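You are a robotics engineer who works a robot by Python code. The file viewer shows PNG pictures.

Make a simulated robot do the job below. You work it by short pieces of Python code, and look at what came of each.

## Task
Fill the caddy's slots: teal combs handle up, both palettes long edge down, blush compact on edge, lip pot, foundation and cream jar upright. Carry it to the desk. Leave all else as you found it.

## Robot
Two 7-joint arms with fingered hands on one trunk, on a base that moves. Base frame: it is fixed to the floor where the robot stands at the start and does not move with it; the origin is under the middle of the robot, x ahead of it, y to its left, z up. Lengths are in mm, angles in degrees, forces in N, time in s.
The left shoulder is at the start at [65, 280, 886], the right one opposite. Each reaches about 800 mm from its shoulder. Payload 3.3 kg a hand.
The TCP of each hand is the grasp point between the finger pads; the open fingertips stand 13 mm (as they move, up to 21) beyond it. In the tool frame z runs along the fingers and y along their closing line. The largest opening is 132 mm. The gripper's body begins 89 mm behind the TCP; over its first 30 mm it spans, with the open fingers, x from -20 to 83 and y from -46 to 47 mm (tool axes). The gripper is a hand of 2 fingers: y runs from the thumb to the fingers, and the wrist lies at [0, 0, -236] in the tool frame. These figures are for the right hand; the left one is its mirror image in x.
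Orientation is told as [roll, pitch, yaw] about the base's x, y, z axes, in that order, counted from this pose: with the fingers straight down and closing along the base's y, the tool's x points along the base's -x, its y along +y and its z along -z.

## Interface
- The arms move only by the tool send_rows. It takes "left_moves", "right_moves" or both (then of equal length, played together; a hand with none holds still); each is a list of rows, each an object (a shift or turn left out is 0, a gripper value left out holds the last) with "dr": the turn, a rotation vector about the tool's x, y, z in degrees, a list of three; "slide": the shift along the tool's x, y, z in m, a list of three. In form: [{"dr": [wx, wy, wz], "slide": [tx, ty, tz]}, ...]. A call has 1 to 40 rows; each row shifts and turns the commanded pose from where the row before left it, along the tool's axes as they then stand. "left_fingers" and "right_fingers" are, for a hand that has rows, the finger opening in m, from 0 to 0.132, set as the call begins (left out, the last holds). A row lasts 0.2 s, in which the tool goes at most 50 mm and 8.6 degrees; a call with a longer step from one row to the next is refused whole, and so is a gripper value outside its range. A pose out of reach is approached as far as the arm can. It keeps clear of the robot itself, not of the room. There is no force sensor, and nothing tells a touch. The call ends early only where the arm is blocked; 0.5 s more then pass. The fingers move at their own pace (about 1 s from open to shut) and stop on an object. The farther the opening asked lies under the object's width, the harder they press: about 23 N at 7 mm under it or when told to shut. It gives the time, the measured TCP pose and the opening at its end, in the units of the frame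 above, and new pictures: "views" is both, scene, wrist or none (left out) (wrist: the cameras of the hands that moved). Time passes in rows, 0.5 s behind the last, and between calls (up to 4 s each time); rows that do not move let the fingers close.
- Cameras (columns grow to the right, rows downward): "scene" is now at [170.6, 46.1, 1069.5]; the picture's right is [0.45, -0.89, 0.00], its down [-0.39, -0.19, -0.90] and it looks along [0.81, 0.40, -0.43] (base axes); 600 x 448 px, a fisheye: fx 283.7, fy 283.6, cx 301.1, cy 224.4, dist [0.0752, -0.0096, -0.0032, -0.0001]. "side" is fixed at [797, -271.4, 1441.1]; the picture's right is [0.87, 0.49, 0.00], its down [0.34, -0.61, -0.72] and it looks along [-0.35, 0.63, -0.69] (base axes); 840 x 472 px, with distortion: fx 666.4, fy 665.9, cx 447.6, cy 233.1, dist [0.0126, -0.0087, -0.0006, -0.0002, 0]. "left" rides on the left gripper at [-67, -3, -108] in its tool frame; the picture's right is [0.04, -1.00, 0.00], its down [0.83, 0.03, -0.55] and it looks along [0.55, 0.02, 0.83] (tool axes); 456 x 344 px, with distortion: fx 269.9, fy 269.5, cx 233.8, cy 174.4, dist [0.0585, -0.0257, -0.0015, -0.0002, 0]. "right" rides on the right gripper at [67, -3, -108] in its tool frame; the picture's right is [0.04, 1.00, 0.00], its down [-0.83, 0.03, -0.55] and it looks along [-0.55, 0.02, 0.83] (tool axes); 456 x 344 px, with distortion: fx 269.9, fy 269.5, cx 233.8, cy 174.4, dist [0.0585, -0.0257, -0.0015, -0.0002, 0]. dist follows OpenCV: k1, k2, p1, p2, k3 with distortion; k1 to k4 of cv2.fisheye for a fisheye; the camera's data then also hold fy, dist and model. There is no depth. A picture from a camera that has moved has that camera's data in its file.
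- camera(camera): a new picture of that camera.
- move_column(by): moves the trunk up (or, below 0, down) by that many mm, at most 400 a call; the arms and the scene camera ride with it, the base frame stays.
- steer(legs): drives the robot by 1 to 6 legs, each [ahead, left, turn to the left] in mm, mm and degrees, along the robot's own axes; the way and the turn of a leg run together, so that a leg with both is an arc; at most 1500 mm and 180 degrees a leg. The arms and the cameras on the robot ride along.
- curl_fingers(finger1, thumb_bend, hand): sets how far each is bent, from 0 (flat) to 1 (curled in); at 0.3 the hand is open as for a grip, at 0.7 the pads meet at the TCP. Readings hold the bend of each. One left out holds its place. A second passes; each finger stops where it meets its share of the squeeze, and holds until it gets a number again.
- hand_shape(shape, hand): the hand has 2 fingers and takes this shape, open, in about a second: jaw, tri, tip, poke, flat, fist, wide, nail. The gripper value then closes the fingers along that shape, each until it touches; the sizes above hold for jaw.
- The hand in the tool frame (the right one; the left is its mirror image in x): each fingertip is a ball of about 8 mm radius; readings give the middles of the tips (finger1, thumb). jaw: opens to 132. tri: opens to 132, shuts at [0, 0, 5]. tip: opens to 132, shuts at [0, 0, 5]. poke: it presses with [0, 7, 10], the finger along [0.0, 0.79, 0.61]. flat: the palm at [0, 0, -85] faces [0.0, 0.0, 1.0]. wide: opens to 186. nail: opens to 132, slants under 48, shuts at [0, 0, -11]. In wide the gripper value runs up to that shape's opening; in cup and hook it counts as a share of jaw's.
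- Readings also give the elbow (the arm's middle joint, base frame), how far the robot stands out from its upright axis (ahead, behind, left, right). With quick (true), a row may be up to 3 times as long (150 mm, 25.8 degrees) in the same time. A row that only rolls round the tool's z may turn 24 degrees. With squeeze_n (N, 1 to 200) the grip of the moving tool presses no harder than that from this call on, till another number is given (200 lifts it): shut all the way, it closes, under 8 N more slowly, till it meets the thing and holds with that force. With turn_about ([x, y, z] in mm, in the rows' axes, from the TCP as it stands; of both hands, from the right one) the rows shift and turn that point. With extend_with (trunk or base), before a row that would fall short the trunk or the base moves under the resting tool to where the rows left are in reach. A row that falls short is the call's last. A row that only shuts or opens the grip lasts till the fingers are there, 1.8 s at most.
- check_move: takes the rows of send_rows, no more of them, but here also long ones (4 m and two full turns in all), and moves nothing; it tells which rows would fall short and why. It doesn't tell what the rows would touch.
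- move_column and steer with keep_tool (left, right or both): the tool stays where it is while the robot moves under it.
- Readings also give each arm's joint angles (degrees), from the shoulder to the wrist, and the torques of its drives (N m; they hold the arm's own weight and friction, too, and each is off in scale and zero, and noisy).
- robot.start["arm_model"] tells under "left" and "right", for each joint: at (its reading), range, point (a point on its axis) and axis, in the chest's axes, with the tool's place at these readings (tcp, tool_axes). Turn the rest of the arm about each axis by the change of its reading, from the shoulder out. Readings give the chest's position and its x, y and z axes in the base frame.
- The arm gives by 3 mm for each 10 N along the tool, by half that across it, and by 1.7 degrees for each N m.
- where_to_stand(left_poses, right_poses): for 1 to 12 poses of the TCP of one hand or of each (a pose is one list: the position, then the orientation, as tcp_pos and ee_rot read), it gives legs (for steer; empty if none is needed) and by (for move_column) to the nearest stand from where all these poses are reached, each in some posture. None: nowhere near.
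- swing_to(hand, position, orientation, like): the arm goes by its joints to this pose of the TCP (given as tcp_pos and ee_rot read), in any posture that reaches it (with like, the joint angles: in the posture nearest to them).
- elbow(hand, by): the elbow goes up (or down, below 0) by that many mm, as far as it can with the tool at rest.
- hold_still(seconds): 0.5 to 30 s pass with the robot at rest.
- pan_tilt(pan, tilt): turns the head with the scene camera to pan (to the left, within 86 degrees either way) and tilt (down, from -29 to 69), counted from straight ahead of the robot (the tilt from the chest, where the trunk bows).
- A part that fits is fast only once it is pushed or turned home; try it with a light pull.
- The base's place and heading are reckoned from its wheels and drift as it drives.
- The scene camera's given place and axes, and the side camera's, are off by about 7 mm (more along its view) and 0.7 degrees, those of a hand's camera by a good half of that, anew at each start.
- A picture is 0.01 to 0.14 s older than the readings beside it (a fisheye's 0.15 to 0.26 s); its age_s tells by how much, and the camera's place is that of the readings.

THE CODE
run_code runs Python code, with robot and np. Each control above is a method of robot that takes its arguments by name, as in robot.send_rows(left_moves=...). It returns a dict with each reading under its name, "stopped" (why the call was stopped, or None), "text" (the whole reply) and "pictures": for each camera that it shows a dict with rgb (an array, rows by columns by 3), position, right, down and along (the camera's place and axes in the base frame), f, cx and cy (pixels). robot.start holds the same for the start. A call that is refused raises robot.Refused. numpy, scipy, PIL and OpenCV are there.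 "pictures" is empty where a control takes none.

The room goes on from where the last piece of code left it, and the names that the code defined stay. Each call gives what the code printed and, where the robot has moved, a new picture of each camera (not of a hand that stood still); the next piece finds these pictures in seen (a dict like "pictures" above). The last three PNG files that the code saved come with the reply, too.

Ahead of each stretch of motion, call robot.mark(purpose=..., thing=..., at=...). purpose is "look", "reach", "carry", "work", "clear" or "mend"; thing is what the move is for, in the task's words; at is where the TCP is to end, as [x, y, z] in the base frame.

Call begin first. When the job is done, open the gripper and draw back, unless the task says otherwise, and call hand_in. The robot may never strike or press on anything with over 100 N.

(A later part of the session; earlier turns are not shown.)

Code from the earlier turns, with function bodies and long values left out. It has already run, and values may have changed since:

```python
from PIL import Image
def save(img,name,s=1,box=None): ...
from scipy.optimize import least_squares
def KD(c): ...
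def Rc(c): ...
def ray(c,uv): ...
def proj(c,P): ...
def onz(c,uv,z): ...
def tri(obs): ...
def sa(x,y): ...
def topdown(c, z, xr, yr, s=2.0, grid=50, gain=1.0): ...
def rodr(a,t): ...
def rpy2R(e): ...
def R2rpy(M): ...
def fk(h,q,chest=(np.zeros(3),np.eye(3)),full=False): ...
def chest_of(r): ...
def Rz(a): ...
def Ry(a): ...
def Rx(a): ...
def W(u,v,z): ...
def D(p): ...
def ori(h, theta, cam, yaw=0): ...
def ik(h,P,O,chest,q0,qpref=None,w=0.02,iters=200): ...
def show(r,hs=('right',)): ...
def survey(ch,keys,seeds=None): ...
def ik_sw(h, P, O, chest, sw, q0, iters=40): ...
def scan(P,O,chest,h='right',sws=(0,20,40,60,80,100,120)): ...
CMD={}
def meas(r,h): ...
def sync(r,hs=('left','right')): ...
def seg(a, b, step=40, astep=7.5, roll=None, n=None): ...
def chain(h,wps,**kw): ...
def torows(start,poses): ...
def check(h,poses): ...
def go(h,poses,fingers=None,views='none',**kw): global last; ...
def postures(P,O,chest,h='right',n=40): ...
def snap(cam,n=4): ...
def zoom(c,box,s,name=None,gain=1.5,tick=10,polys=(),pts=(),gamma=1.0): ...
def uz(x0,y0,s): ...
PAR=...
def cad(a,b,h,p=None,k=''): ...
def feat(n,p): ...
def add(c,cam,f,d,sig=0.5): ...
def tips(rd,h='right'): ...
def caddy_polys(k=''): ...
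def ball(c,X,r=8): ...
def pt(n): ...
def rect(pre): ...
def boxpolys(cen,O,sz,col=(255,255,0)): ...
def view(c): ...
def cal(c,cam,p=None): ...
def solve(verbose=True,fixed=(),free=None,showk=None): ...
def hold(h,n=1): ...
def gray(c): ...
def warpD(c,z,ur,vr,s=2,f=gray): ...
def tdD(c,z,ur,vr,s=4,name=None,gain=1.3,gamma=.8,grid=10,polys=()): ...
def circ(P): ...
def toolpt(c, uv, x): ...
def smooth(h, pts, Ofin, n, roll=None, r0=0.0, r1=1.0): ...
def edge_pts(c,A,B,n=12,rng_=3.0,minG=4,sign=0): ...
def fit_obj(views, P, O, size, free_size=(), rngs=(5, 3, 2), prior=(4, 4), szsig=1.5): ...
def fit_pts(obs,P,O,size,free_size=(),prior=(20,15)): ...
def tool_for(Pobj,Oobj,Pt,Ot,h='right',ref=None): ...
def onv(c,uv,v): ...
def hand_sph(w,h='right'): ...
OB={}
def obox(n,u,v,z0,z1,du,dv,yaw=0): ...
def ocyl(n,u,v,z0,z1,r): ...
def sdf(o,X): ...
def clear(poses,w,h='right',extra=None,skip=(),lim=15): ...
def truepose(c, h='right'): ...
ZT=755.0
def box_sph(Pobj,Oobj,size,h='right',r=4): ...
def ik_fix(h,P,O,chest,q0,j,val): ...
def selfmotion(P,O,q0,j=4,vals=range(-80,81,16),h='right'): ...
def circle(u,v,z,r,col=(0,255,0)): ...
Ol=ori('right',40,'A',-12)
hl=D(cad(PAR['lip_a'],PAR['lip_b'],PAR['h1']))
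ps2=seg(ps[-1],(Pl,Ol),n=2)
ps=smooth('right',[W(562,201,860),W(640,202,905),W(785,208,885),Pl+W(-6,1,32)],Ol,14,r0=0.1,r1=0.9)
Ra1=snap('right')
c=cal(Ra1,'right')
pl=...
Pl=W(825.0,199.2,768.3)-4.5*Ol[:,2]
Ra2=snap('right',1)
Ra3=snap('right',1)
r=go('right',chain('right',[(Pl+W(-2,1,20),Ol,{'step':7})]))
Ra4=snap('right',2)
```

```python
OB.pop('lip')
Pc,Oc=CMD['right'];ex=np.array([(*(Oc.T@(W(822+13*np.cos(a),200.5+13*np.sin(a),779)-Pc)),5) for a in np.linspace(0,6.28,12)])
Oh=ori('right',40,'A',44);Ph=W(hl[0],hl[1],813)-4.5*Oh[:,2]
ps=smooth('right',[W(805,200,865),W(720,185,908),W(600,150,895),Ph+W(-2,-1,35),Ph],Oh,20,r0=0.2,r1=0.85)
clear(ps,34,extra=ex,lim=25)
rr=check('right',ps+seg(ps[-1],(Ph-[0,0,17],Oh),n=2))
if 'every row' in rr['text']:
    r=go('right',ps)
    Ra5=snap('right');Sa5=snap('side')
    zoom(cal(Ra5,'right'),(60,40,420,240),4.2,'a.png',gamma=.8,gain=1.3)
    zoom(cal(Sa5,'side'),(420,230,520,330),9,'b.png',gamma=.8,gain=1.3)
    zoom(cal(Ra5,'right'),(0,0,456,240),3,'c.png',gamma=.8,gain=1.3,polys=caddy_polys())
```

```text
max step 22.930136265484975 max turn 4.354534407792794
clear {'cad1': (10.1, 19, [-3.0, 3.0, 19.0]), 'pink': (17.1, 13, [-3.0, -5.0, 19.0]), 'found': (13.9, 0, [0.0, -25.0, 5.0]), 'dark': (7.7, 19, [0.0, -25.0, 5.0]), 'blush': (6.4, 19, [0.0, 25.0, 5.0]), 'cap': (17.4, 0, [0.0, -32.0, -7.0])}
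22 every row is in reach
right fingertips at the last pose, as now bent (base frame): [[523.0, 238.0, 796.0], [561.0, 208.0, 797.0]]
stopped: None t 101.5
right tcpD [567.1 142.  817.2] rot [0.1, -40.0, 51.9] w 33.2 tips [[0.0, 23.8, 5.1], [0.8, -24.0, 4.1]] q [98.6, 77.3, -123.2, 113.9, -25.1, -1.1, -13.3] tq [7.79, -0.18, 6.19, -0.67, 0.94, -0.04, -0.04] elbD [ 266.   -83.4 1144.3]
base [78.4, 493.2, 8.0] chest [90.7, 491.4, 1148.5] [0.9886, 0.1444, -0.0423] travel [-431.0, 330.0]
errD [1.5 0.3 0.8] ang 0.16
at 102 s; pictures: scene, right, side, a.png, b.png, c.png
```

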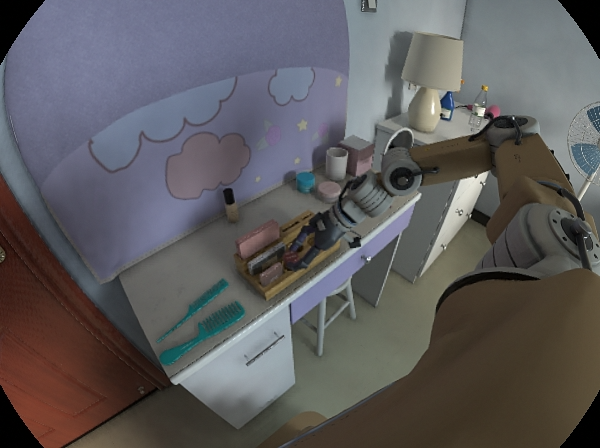

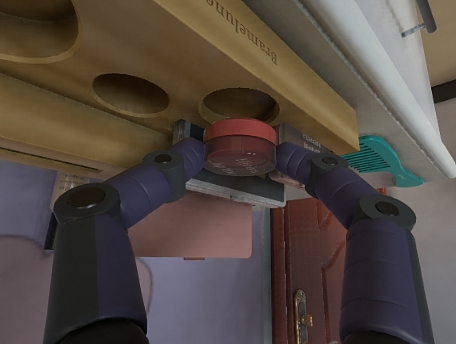

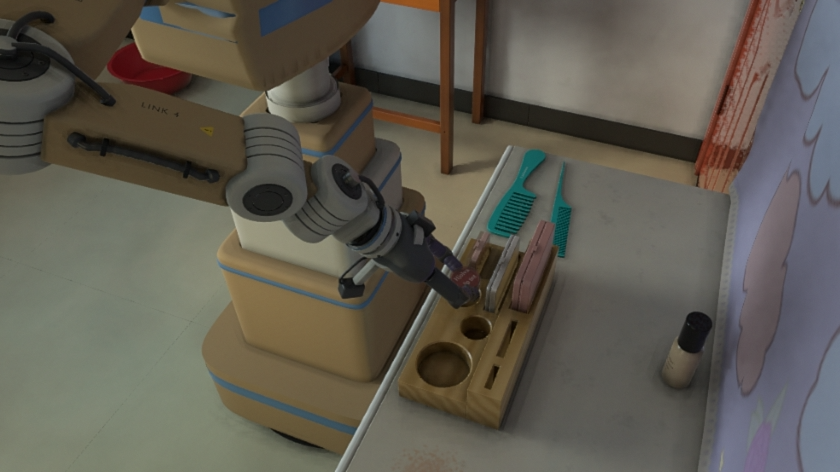

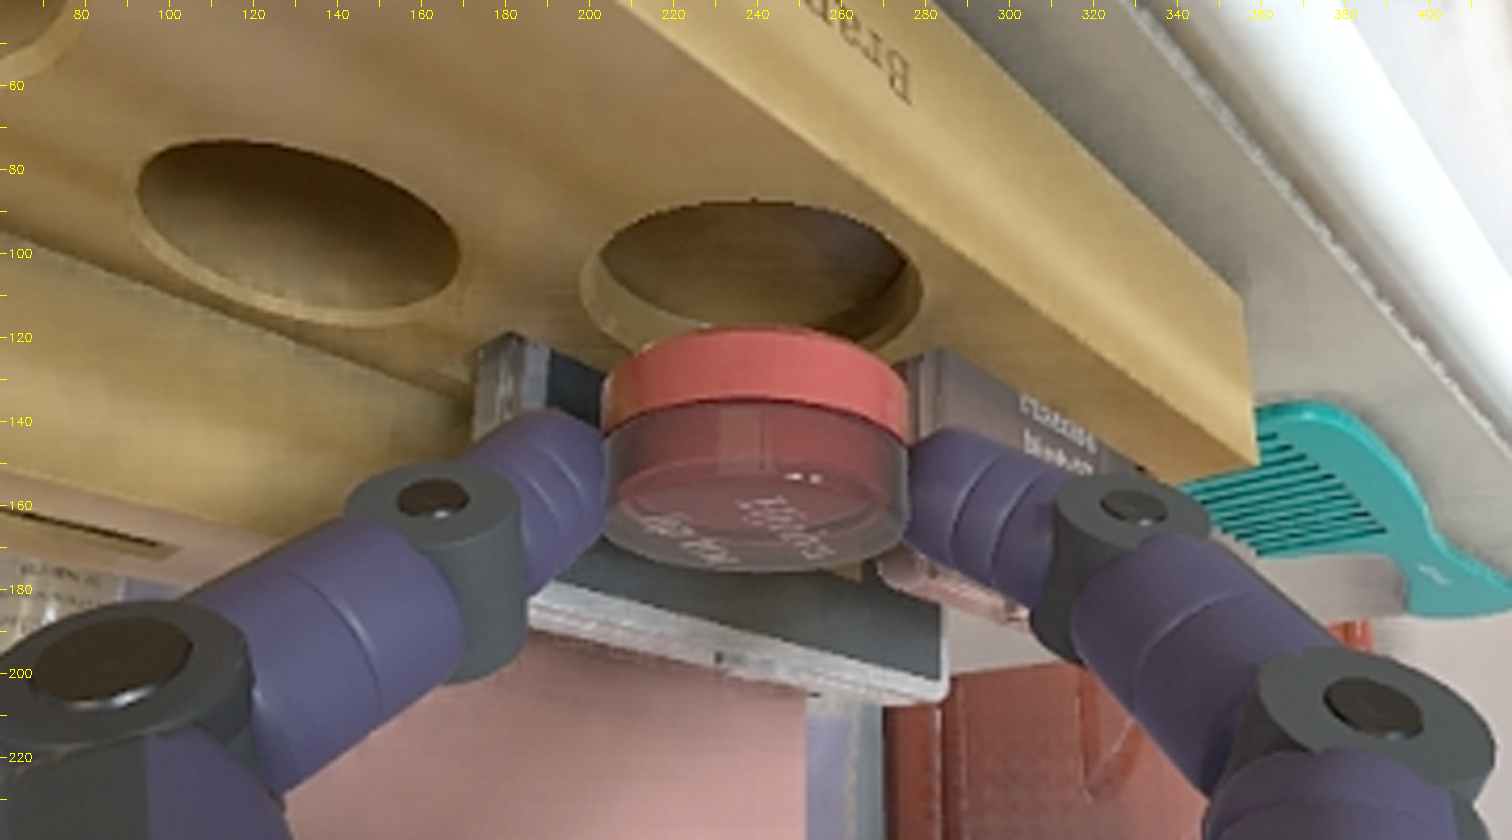

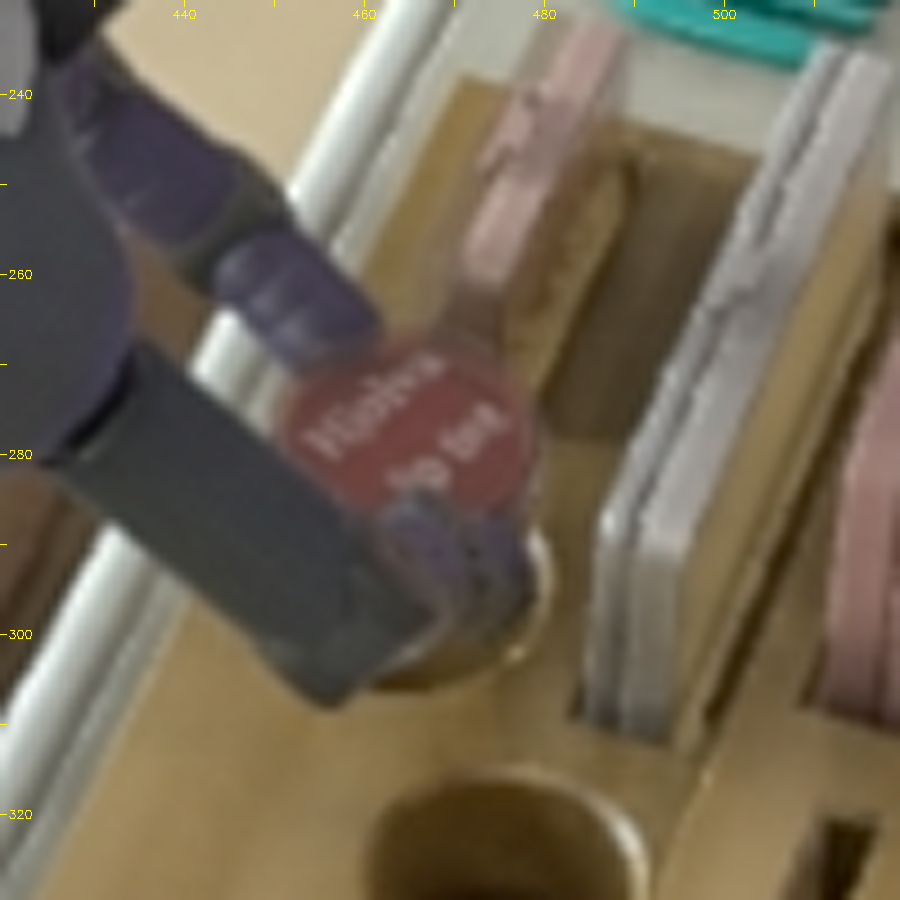

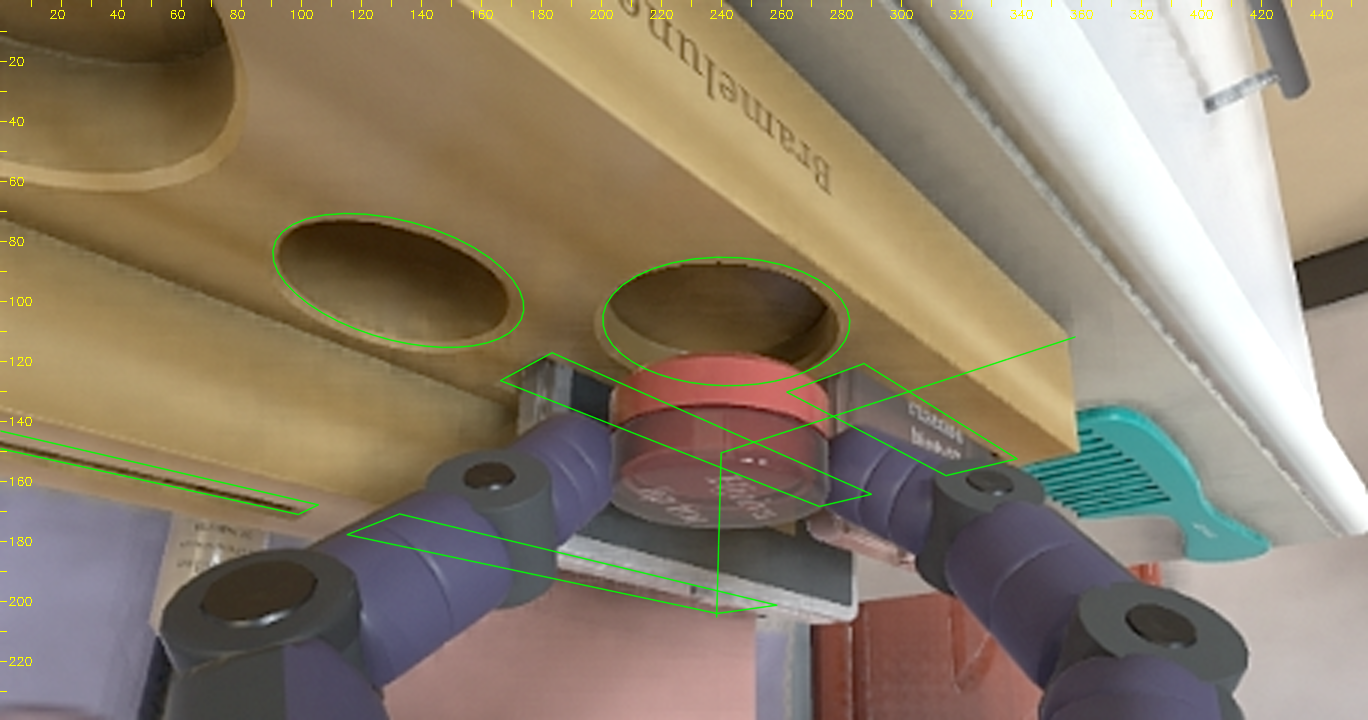

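```python
def circ_res(c,uvs,cen,r):
    t=np.linspace(0,2*np.pi,361);X=np.array(cen)+r*np.c_[np.cos(t),np.sin(t),0*t];q=proj(c,X);o=[]
    for uv in uvs:
        d=np.linalg.norm(q-uv,axis=1);j=min(d.argmin(),359);e=q[j+1]-q[j];e/=np.linalg.norm(e)+1e-9;o.append(e[0]*(uv[1]-q[j,1])-e[1]*(uv[0]-q[j,0]))
    return np.array(o)
def shifted(c,d):
    o=dict(c);o['position']=c['position']+d;return o
f=uz(60,40,4.2);g=uz(420,230,9);cR=cal(Ra5,'right');cS=cal(Sa5,'side');F=lambda L,f=f:[np.array(f(*p)) for p in L]
hf=cad(PAR['fo_a'],PAR['fo_b'],PAR['h1']);hlw=W(*hl)
def res(x):
    c=shifted(cR,x[:3]);cen=W(*x[3:6])
    return np.concatenate([circ_res(c,F([(579,283),(925,285),(755,199),(650,215),(860,216),(600,325),(905,328)]),hlw,x[8])/.6,
     circ_res(c,F([(124,190),(466,258),(240,139),(350,325),(150,240),(440,300)]),hf,x[9])/.6,(proj(c,feat('c.fl1',PAR))-f(1258,463))/.6,
     circ_res(c,F([(604,385),(650,345),(755,326),(860,345),(906,385)]),cen+[0,0,1],x[7])/.6,circ_res(c,F([(755,572),(650,550),(860,550),(604,510),(907,510)]),cen+[0,0,x[6]],x[7])/.6,
     circ_res(cS,F([(275,425),(535,450),(400,328),(300,370),(505,375)],g),cen+[0,0,x[6]],x[7])/.7,x[:3]/1.2,[(x[6]-18.5)/1,(x[7]-18.1)/.3,(x[8]-21.4)/.3,(x[9]-19)/.3]])
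s=least_squares(res,[0,0,0,567,143,799,18.5,18.1,21.4,19],loss='soft_l1',diff_step=None,x_scale=1);print(s.x,np.abs(s.fun).max().round(1),'hole',hl,'shiftD',D(s.x[:3]))
c=shifted(cR,s.x[:3]);x=s.x
zoom(c,(140,60,340,200),6,'a.png',gamma=.8,gain=1.3,polys=[circle(*hl,x[8]),circle(x[3],x[4],x[5],x[7],(255,255,0)),circle(x[3],x[4],x[5]+x[6],x[7],(255,255,0)),circle(x[3],x[4],hl[2],x[7],(0,255,255))]);
```

```text
[ -1.6   0.2  -0.2 567.5 145.2 800.8  17.4  18.2  21.5  18.6] 2.6 hole [567.6 143.8 788.7] shiftD [-1.6  0.4 -0.2]
at 102 s; pictures: a.png
```

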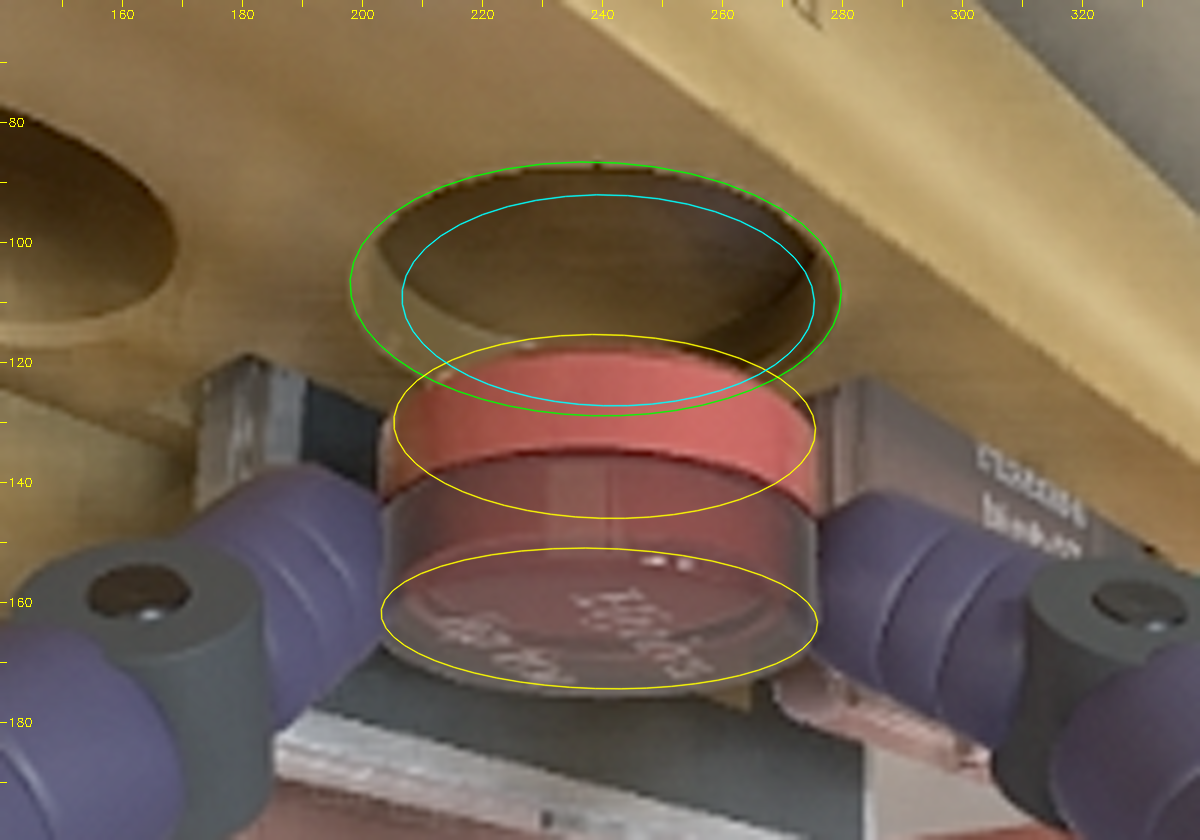

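```python
Pc,Oc=CMD['right']
r=go('right',chain('right',[(Pc+W(0.1,-1.3,-7),Oc,{'n':1}),(Pc+W(0.1,-1.3,-16.7),Oc,{'n':3})]))
Ra6=snap('right',1)
robot.mark(purpose='clear',thing='lip pot',at=W(560,135,870).round().tolist())
r=go('right',hold('right',2),fingers=43,squeeze_n=200)
Ra7=snap('right',1);Sa7=snap('side',2)
Image.fromarray(np.vstack([zoom(c,(130,80,350,200),4,gamma=.8,gain=1.3) for c in(Ra6,Ra7)])).save('a.png')
zoom(cal(Sa7,'side'),(420,230,520,330),7,'b.png',gamma=.8,gain=1.3)
```

```text
stopped: None t 102.6
right tcpD [565.6 140.4 801.4] rot [0.0, -40.1, 51.9] w 33.2 tips [[0.0, 23.8, 5.1], [0.8, -24.0, 4.1]] q [95.5, 76.2, -123.9, 112.0, -21.6, -1.1, -14.9] tq [6.8, -0.08, 5.06, -1.22, 0.59, -0.08, -0.06] elbD [ 275.1  -83.  1138.5]
base [78.4, 493.2, 8.0] chest [90.3, 491.4, 1148.5] [0.9886, 0.1443, -0.0419] travel [-431.0, 330.0]
errD [-0.  -0.1  1.7] ang 0.22
stopped: None t 104.1
right tcpD [566.4 141.8 802.7] rot [0.1, -40.2, 52.0] w 43.1 tips [[-0.1, 28.3, 4.4], [0.7, -29.1, 3.8]] q [95.4, 76.1, -123.9, 112.1, -21.4, -1.2, -14.9] tq [6.98, 0.83, 4.33, -0.63, 0.23, -0.17, -0.06] elbD [ 275.1  -83.  1138.5]
base [78.4, 493.2, 8.0] chest [90.2, 491.5, 1148.5] [0.9886, 0.1443, -0.0418] travel [-431.0, 330.0]
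errD [0.8 1.3 3. ] ang 0.22
at 104 s; pictures: scene, right, side, a.png, b.png
```

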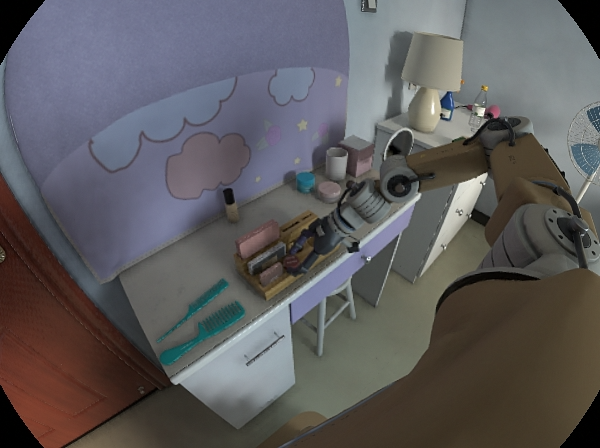

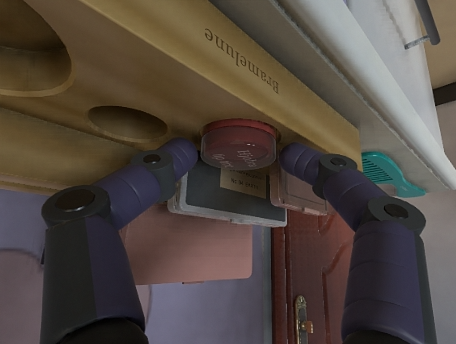

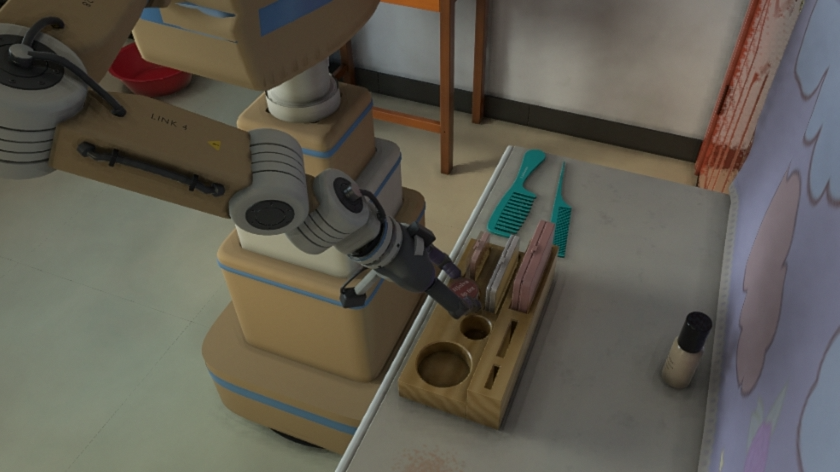

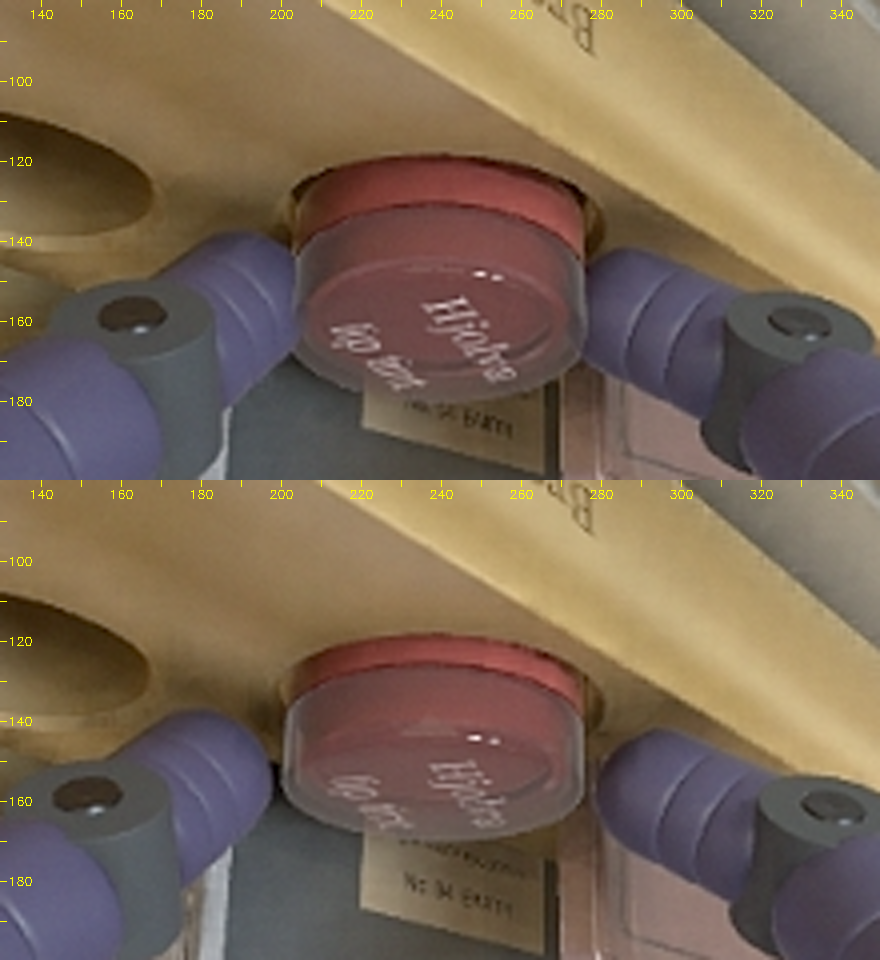

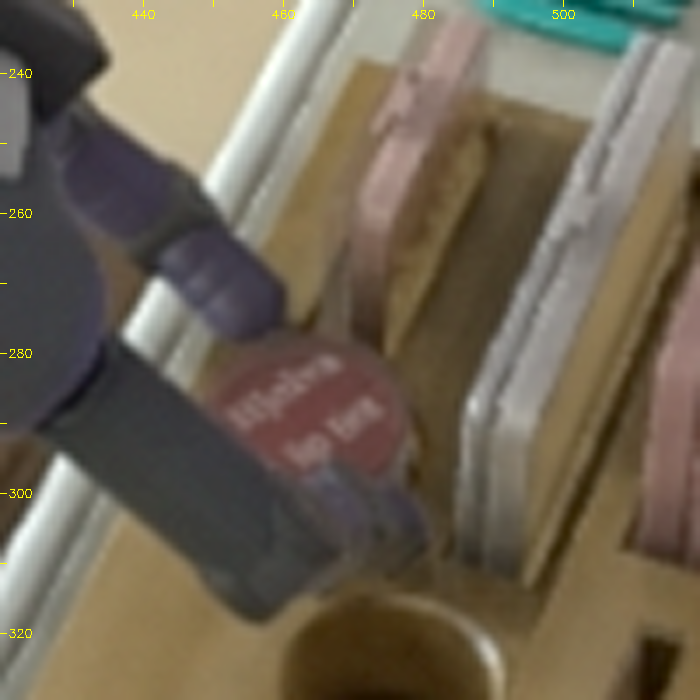

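```python
ocyl('lip',567.6,143.8,781,800,18.2)
Of=ori('right',45,'A',0);Pf=W(835.3,141.5,838)-4.5*Of[:,2]
Pc,Oc=CMD['right']
ps=smooth('right',[Pc+W(-4,-4,35),W(610,120,893),W(730,135,905),Pf+W(-34,0,28)],Of,16,r0=0.15,r1=0.85)
clear(ps,45,lim=25);ps2=seg(ps[-1],(Pf,Of),n=3);clear(ps2,45,lim=25)
rr=check('right',ps+ps2)
if 'every row' in rr['text']:
    r=go('right',ps[:3])
    robot.mark(purpose='reach',thing='foundation',at=Pf.round().tolist())
    r=go('right',ps[3:],fingers=46)
    Rb1=snap('right');Sb1=snap('side',3);c=cal(Rb1,'right')
    pl=[circle(835.3,142,755,16.3,(255,255,0)),circle(835.3,142,821,13.5),circle(835.3,142,859,13.5)]
    zoom(c,(100,0,380,220),4,'a.png',gamma=.8,gain=1.3,polys=pl+[ball(c,x) for x in tips(r)])
    zoom(cal(Sb1,'side'),(430,255,510,335),10,'b.png',gamma=.8,gain=1.3,polys=[circle(567.6,143.8,799,18.2)])
```

```text
max step 22.50364756530203 max turn 4.009292454505563
clear {'cad1': (19.4, 0, [0.0, 31.0, 5.0]), 'pink': (18.4, 15, [70.0, 0.0, -112.0]), 'dark': (11.3, 0, [0.0, -31.0, 5.0]), 'blush': (11.1, 0, [0.0, 31.0, 5.0]), 'cap': (24.5, 15, [0.0, 31.0, 5.0]), 'lip': (12.5, 0, [0.0, 31.0, 5.0])}
clear {'pink': (17.4, 0, [70.0, 0.0, -112.0]), 'found': (13.8, 2, [0.0, 31.0, 5.0]), 'cap': (8.8, 2, [0.0, 31.0, 5.0])}
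19 every row is in reach
right fingertips at the last pose, as now bent (base frame): [[804.0, 287.0, 837.0], [811.0, 230.0, 838.0]]
stopped: None t 105.2
right tcpD [568.7 130.7 857.1] rot [0.0, -39.8, 49.3] w 42.8 tips [[-0.5, 30.6, 5.6], [-0.3, -30.1, 6.1]] q [103.9, 81.0, -117.8, 117.2, -35.2, -0.6, -8.5] tq [8.07, -1.23, 6.27, -1.2, 0.84, 0.03, -0.07] elbD [ 248.5  -85.5 1150.1]
base [78.4, 493.2, 8.0] chest [90.6, 491.5, 1148.5] [0.9886, 0.1444, -0.0422] travel [-431.0, 330.0]
errD [ 0.6 -1.4  1. ] ang 0.41
stopped: None t 108.3
right tcpD [799.6 142.1 868.4] rot [0.2, -44.7, 7.7] w 44.9 tips [[0.1, 30.3, 6.1], [0.1, -31.1, 5.0]] q [96.8, 38.4, -112.4, 76.2, -35.7, -19.8, 35.0] tq [16.47, 1.04, 5.81, -2.06, 0.87, -0.42, -0.02] elbD [ 422.7   31.8 1153. ]
base [78.4, 493.2, 8.0] chest [91.8, 492.1, 1146.7] [0.9885, 0.1442, -0.0444] travel [-431.0, 330.0]
errD [ 1.5  0.6 -0.8] ang 0.42
at 108 s; pictures: scene, right, side, a.png, b.png
```

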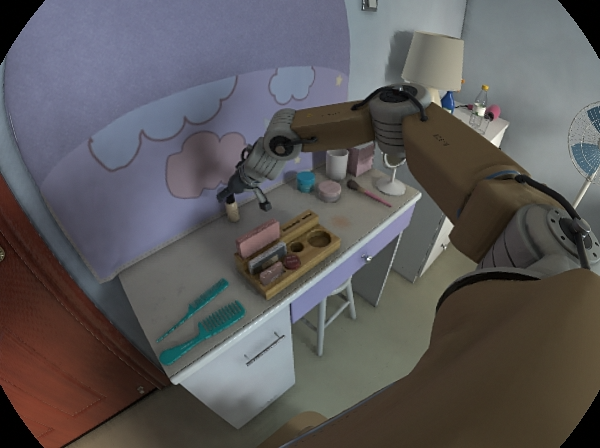

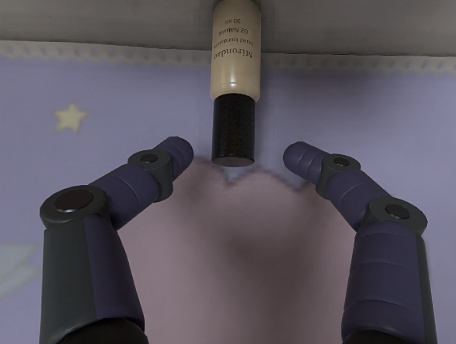

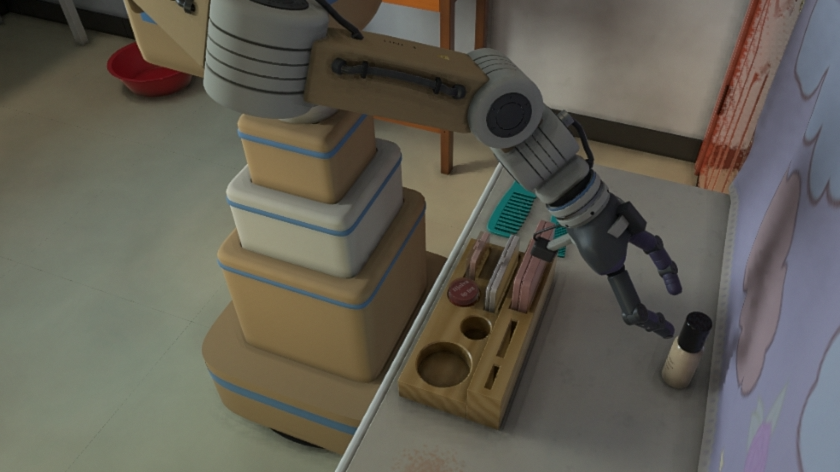

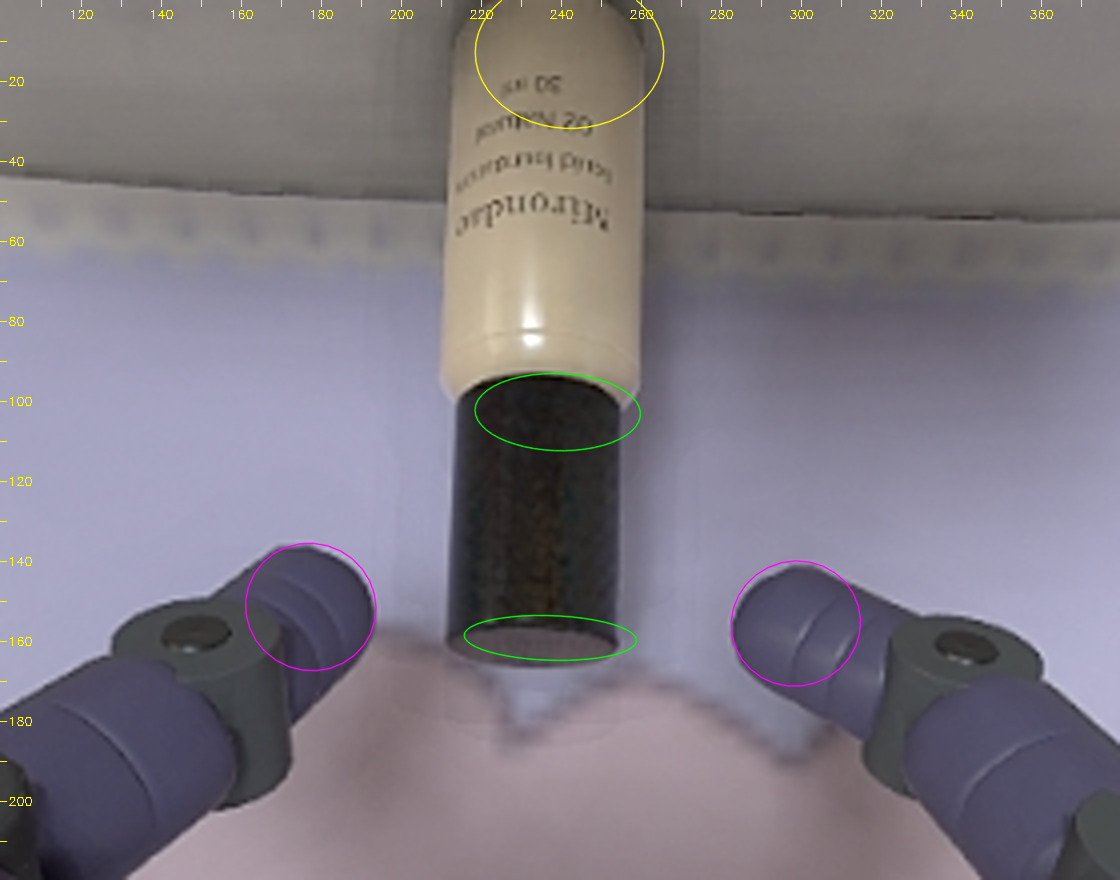

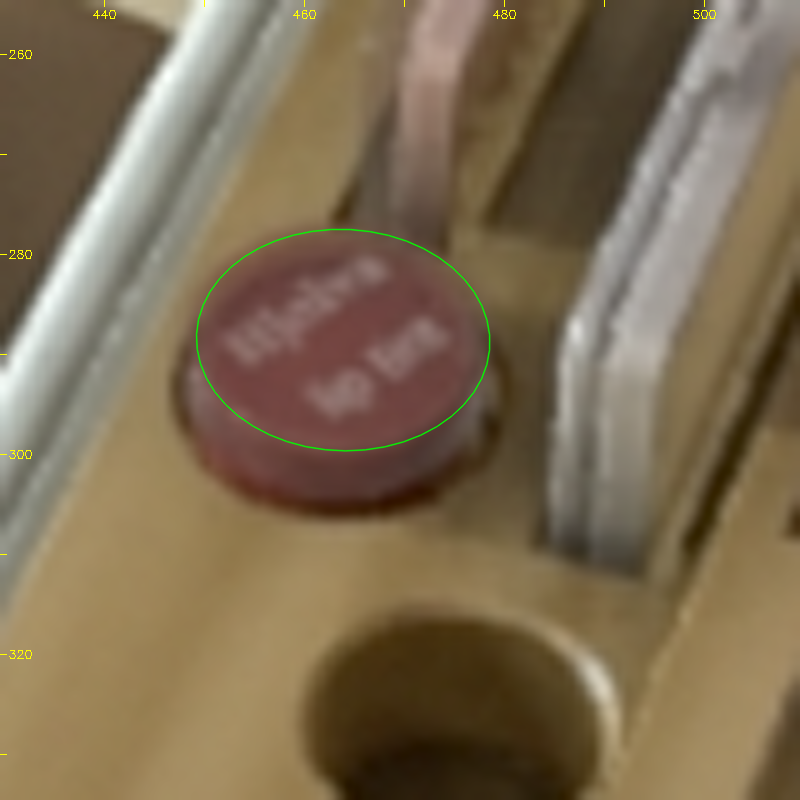

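```python
Pf=W(834.5,138.6,839)-4.5*Of[:,2]
r=go('right',chain('right',[(Pf+W(-12,0,8),Of,{'n':2}),(Pf,Of,{'n':2})]))
Rb2=snap('right',1);Sb2=snap('side',2)
a=zoom(Rb2,(130,0,350,200),4,gamma=.8,gain=1.3)
b=zoom(cal(Sb2,'side'),(640,280,740,380),8,gamma=.8,gain=1.3)
Image.fromarray(np.hstack([a,b])).save('a.png');print([D(x) for x in tips(r)])
```

```text
stopped: None t 109.6
right tcpD [833.7 139.7 841.4] rot [0.1, -44.8, 7.8] w 44.9 tips [[0.1, 30.3, 6.1], [0.1, -31.1, 5.0]] q [91.4, 31.4, -112.8, 60.1, -30.7, -13.2, 30.4] tq [16.9, 0.92, 5.17, -2.62, 0.94, -0.42, -0.02] elbD [ 442.9   62.6 1131.4]
base [78.4, 493.2, 8.0] chest [91.8, 492.2, 1146.7] [0.9885, 0.1443, -0.0444] travel [-431.0, 330.0]
errD [ 2.4  1.1 -0.8] ang 0.31
[array([838.1, 170. , 837. ]), array([837. , 108.6, 837.7])]
at 110 s; pictures: scene, right, side, a.png
```

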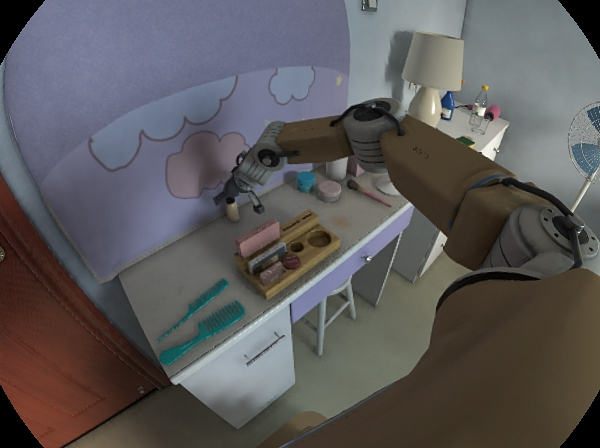

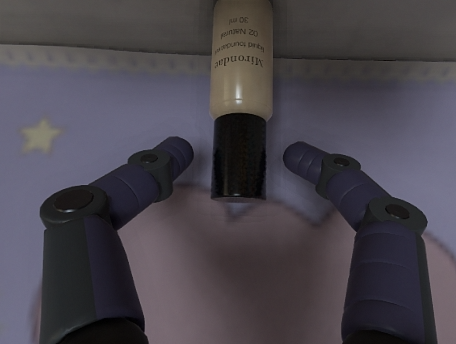

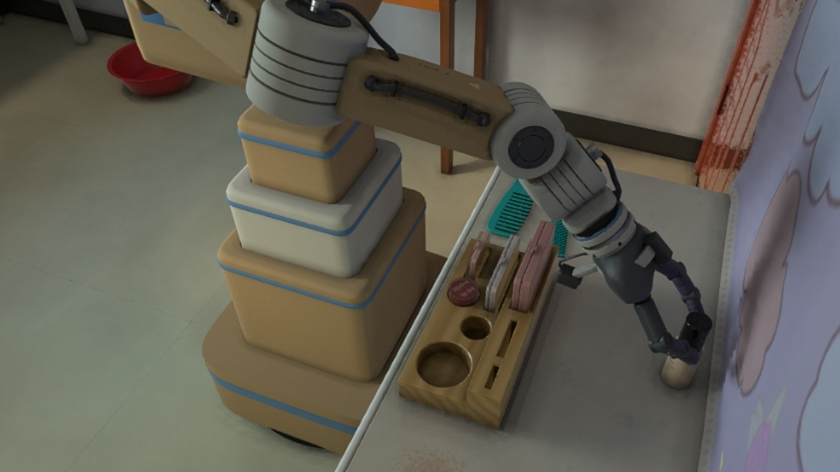

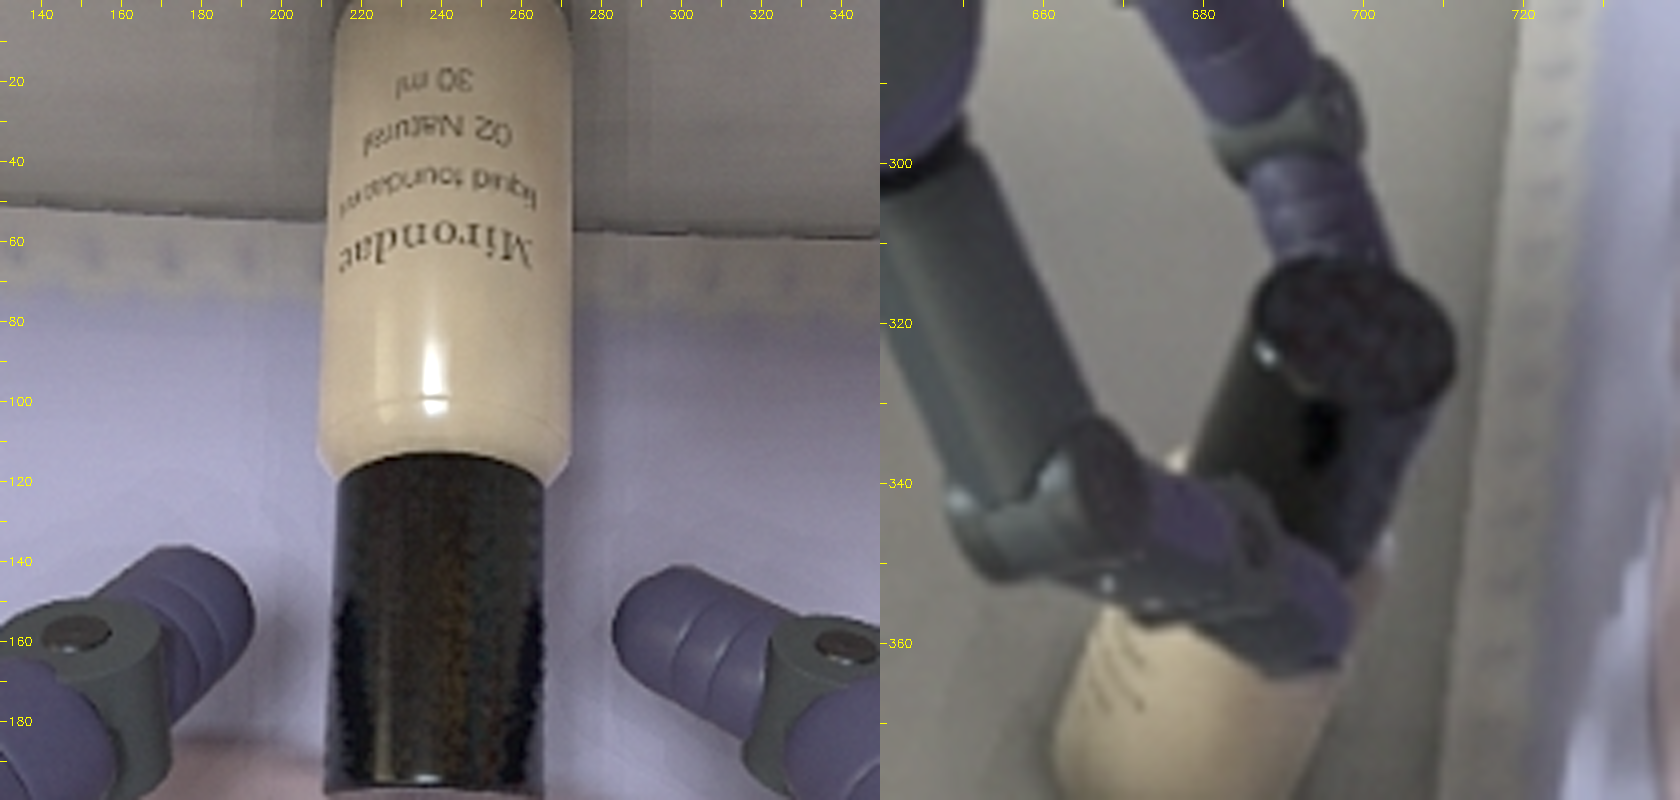

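```python
r=go('right',hold('right',3),fingers=17)
Rb3=snap('right',1)
robot.mark(purpose='carry',thing='foundation',at=W(596,100,850).round().tolist())
r=go('right',chain('right',[(Pf+W(-3,0,20),Of,{'step':7})]))
Rb4=snap('right',1);Sb4=snap('side',2)
a=zoom(Rb3,(170,0,310,210),3.8,gamma=.8,gain=1.3);a2=zoom(Rb4,(170,0,310,210),3.8,gamma=.8,gain=1.3)
b=zoom(cal(Sb4,'side'),(640,280,740,394),7,gamma=.8,gain=1.3)
Image.fromarray(np.hstack([a,a2,b])).save('a.png');print([D(x) for x in tips(r)])
```

```text
stopped: None t 111.3
right tcpD [832.5 138.8 840.7] rot [0.2, -44.8, 7.7] w 24.9 tips [[-0.2, 19.4, 4.1], [-0.9, -18.2, 4.2]] q [91.2, 31.5, -112.8, 60.2, -30.5, -13.3, 30.3] tq [16.85, 1.48, 5.19, -2.22, 0.95, -0.37, -0.1] elbD [ 441.    65.  1128.7]
base [78.4, 493.2, 8.0] chest [91.7, 492.1, 1146.7] [0.9885, 0.1443, -0.0443] travel [-431.0, 330.0]
errD [ 1.1  0.2 -1.5] ang 0.36
stopped: None t 112.4
right tcpD [830.4 138.9 860. ] rot [0.3, -45.0, 7.7] w 24.9 tips [[-0.2, 19.4, 4.1], [-0.9, -18.2, 4.2]] q [93.3, 32.7, -112.2, 62.9, -32.8, -13.9, 31.0] tq [17.05, 0.96, 5.25, -2.65, 0.8, -0.28, -0.06] elbD [ 435.7   61.9 1144.7]
base [78.4, 493.2, 8.0] chest [92.7, 491.8, 1148.8] [0.9886, 0.1443, -0.0431] travel [-431.0, 330.0]
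errD [ 2.   0.3 -2.2] ang 0.28
[array([833.5, 158.3, 857.3]), array([833.9, 120.7, 857.6])]
at 112 s; pictures: scene, right, side, a.png
```

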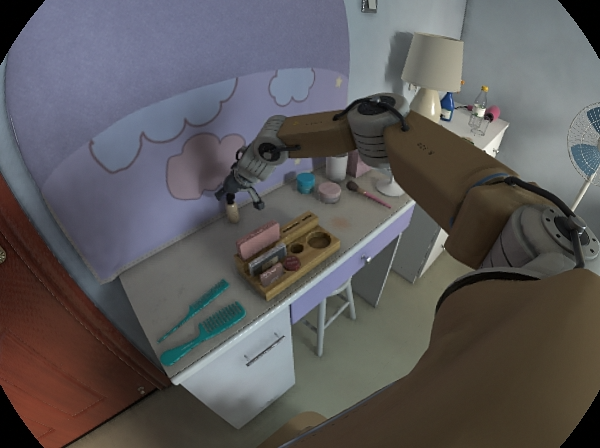

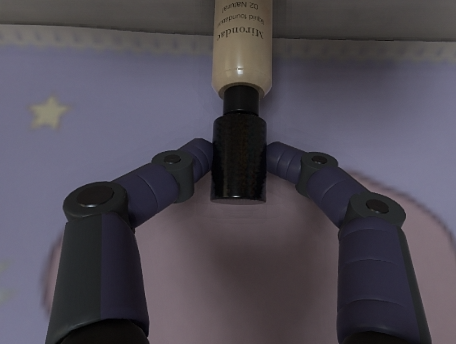

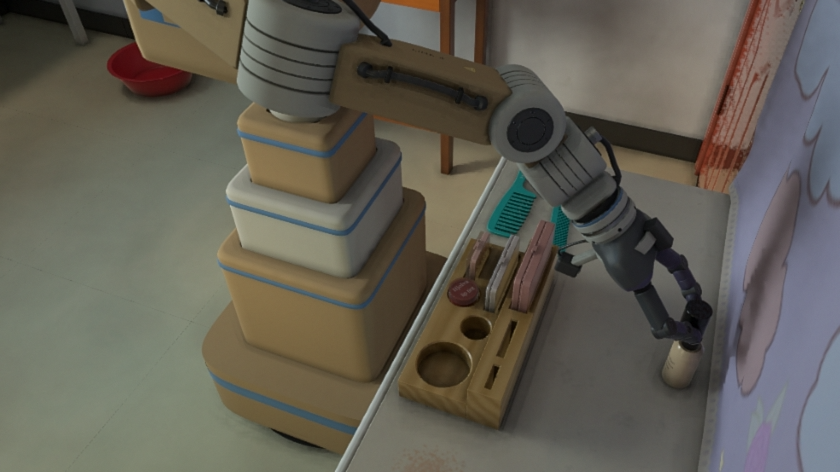

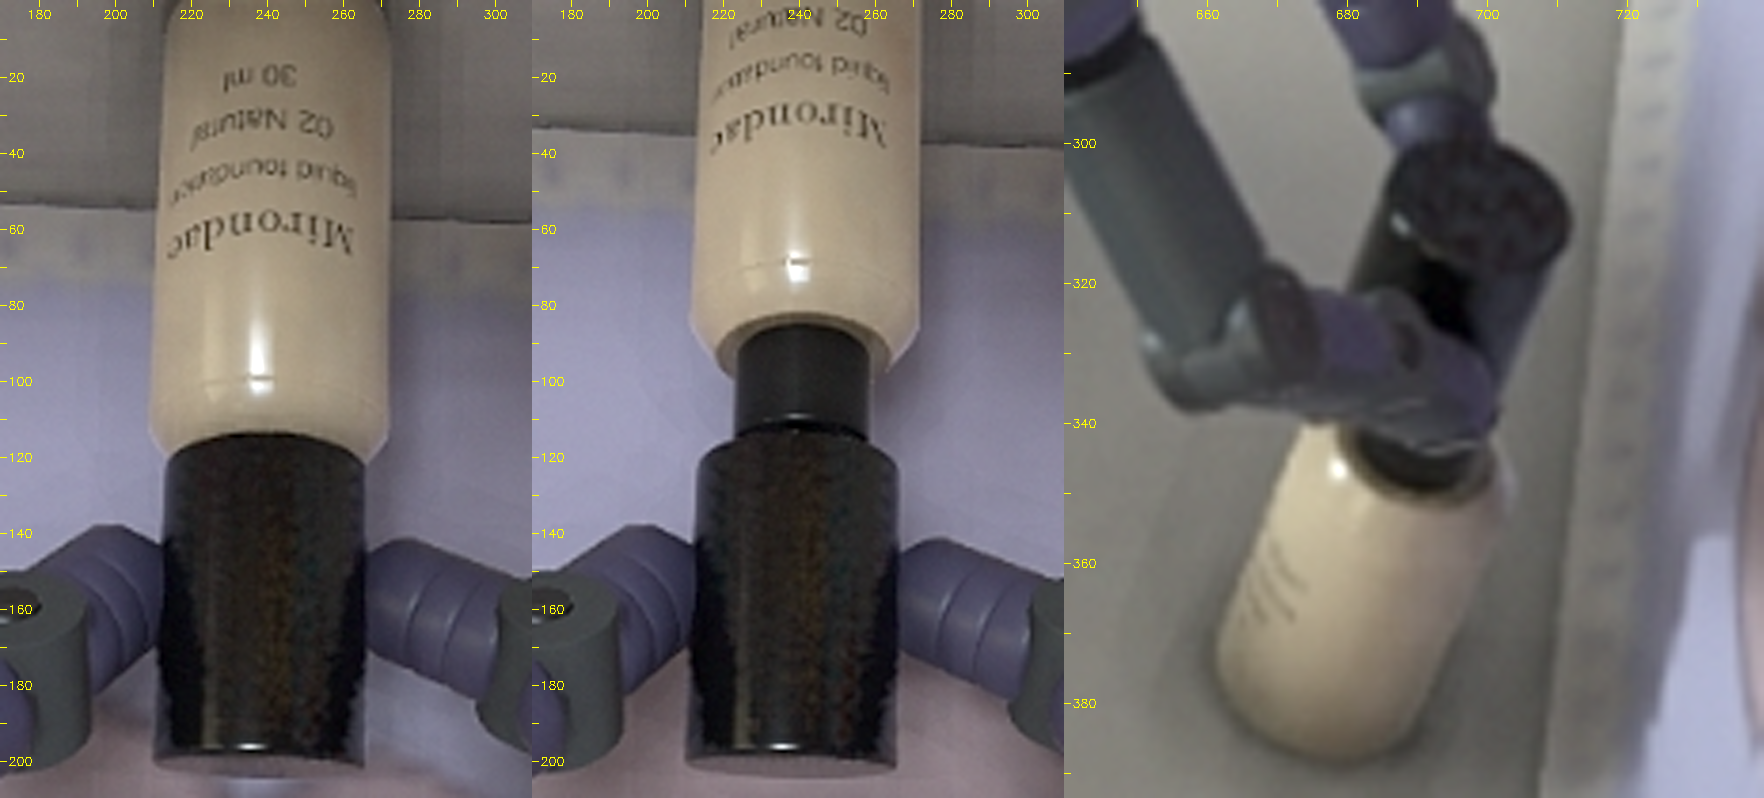

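```python
robot.mark(purpose='mend',thing='foundation cap',at=Pf.round().tolist())
r=go('right',chain('right',[(Pf+W(-0.8,0,19.5),Of,{'n':1}),(Pf+W(-0.5,0,9),Of,{'n':3})]))
Rb5=snap('right',1);Sb5=snap('side',2)
a=zoom(Rb5,(170,0,310,210),3.8,gamma=.8,gain=1.3)
b=zoom(cal(Sb5,'side'),(640,280,740,394),7,gamma=.8,gain=1.3)
Image.fromarray(np.hstack([a,b])).save('a.png')
```

```text
stopped: None t 113.7
right tcpD [833.  140.  851.1] rot [0.3, -45.0, 7.8] w 24.9 tips [[-0.2, 19.4, 4.1], [-0.9, -18.2, 4.2]] q [91.9, 31.9, -112.3, 61.0, -31.5, -13.4, 30.3] tq [16.37, 1.24, 4.98, -2.68, 0.92, -0.34, -0.09] elbD [ 439.3   64.2 1136.1]
base [78.4, 493.2, 8.0] chest [92.7, 491.8, 1148.9] [0.9886, 0.1443, -0.043] travel [-431.0, 330.0]
errD [ 2.2  1.4 -0.1] ang 0.23
at 114 s; pictures: scene, right, side, a.png
```

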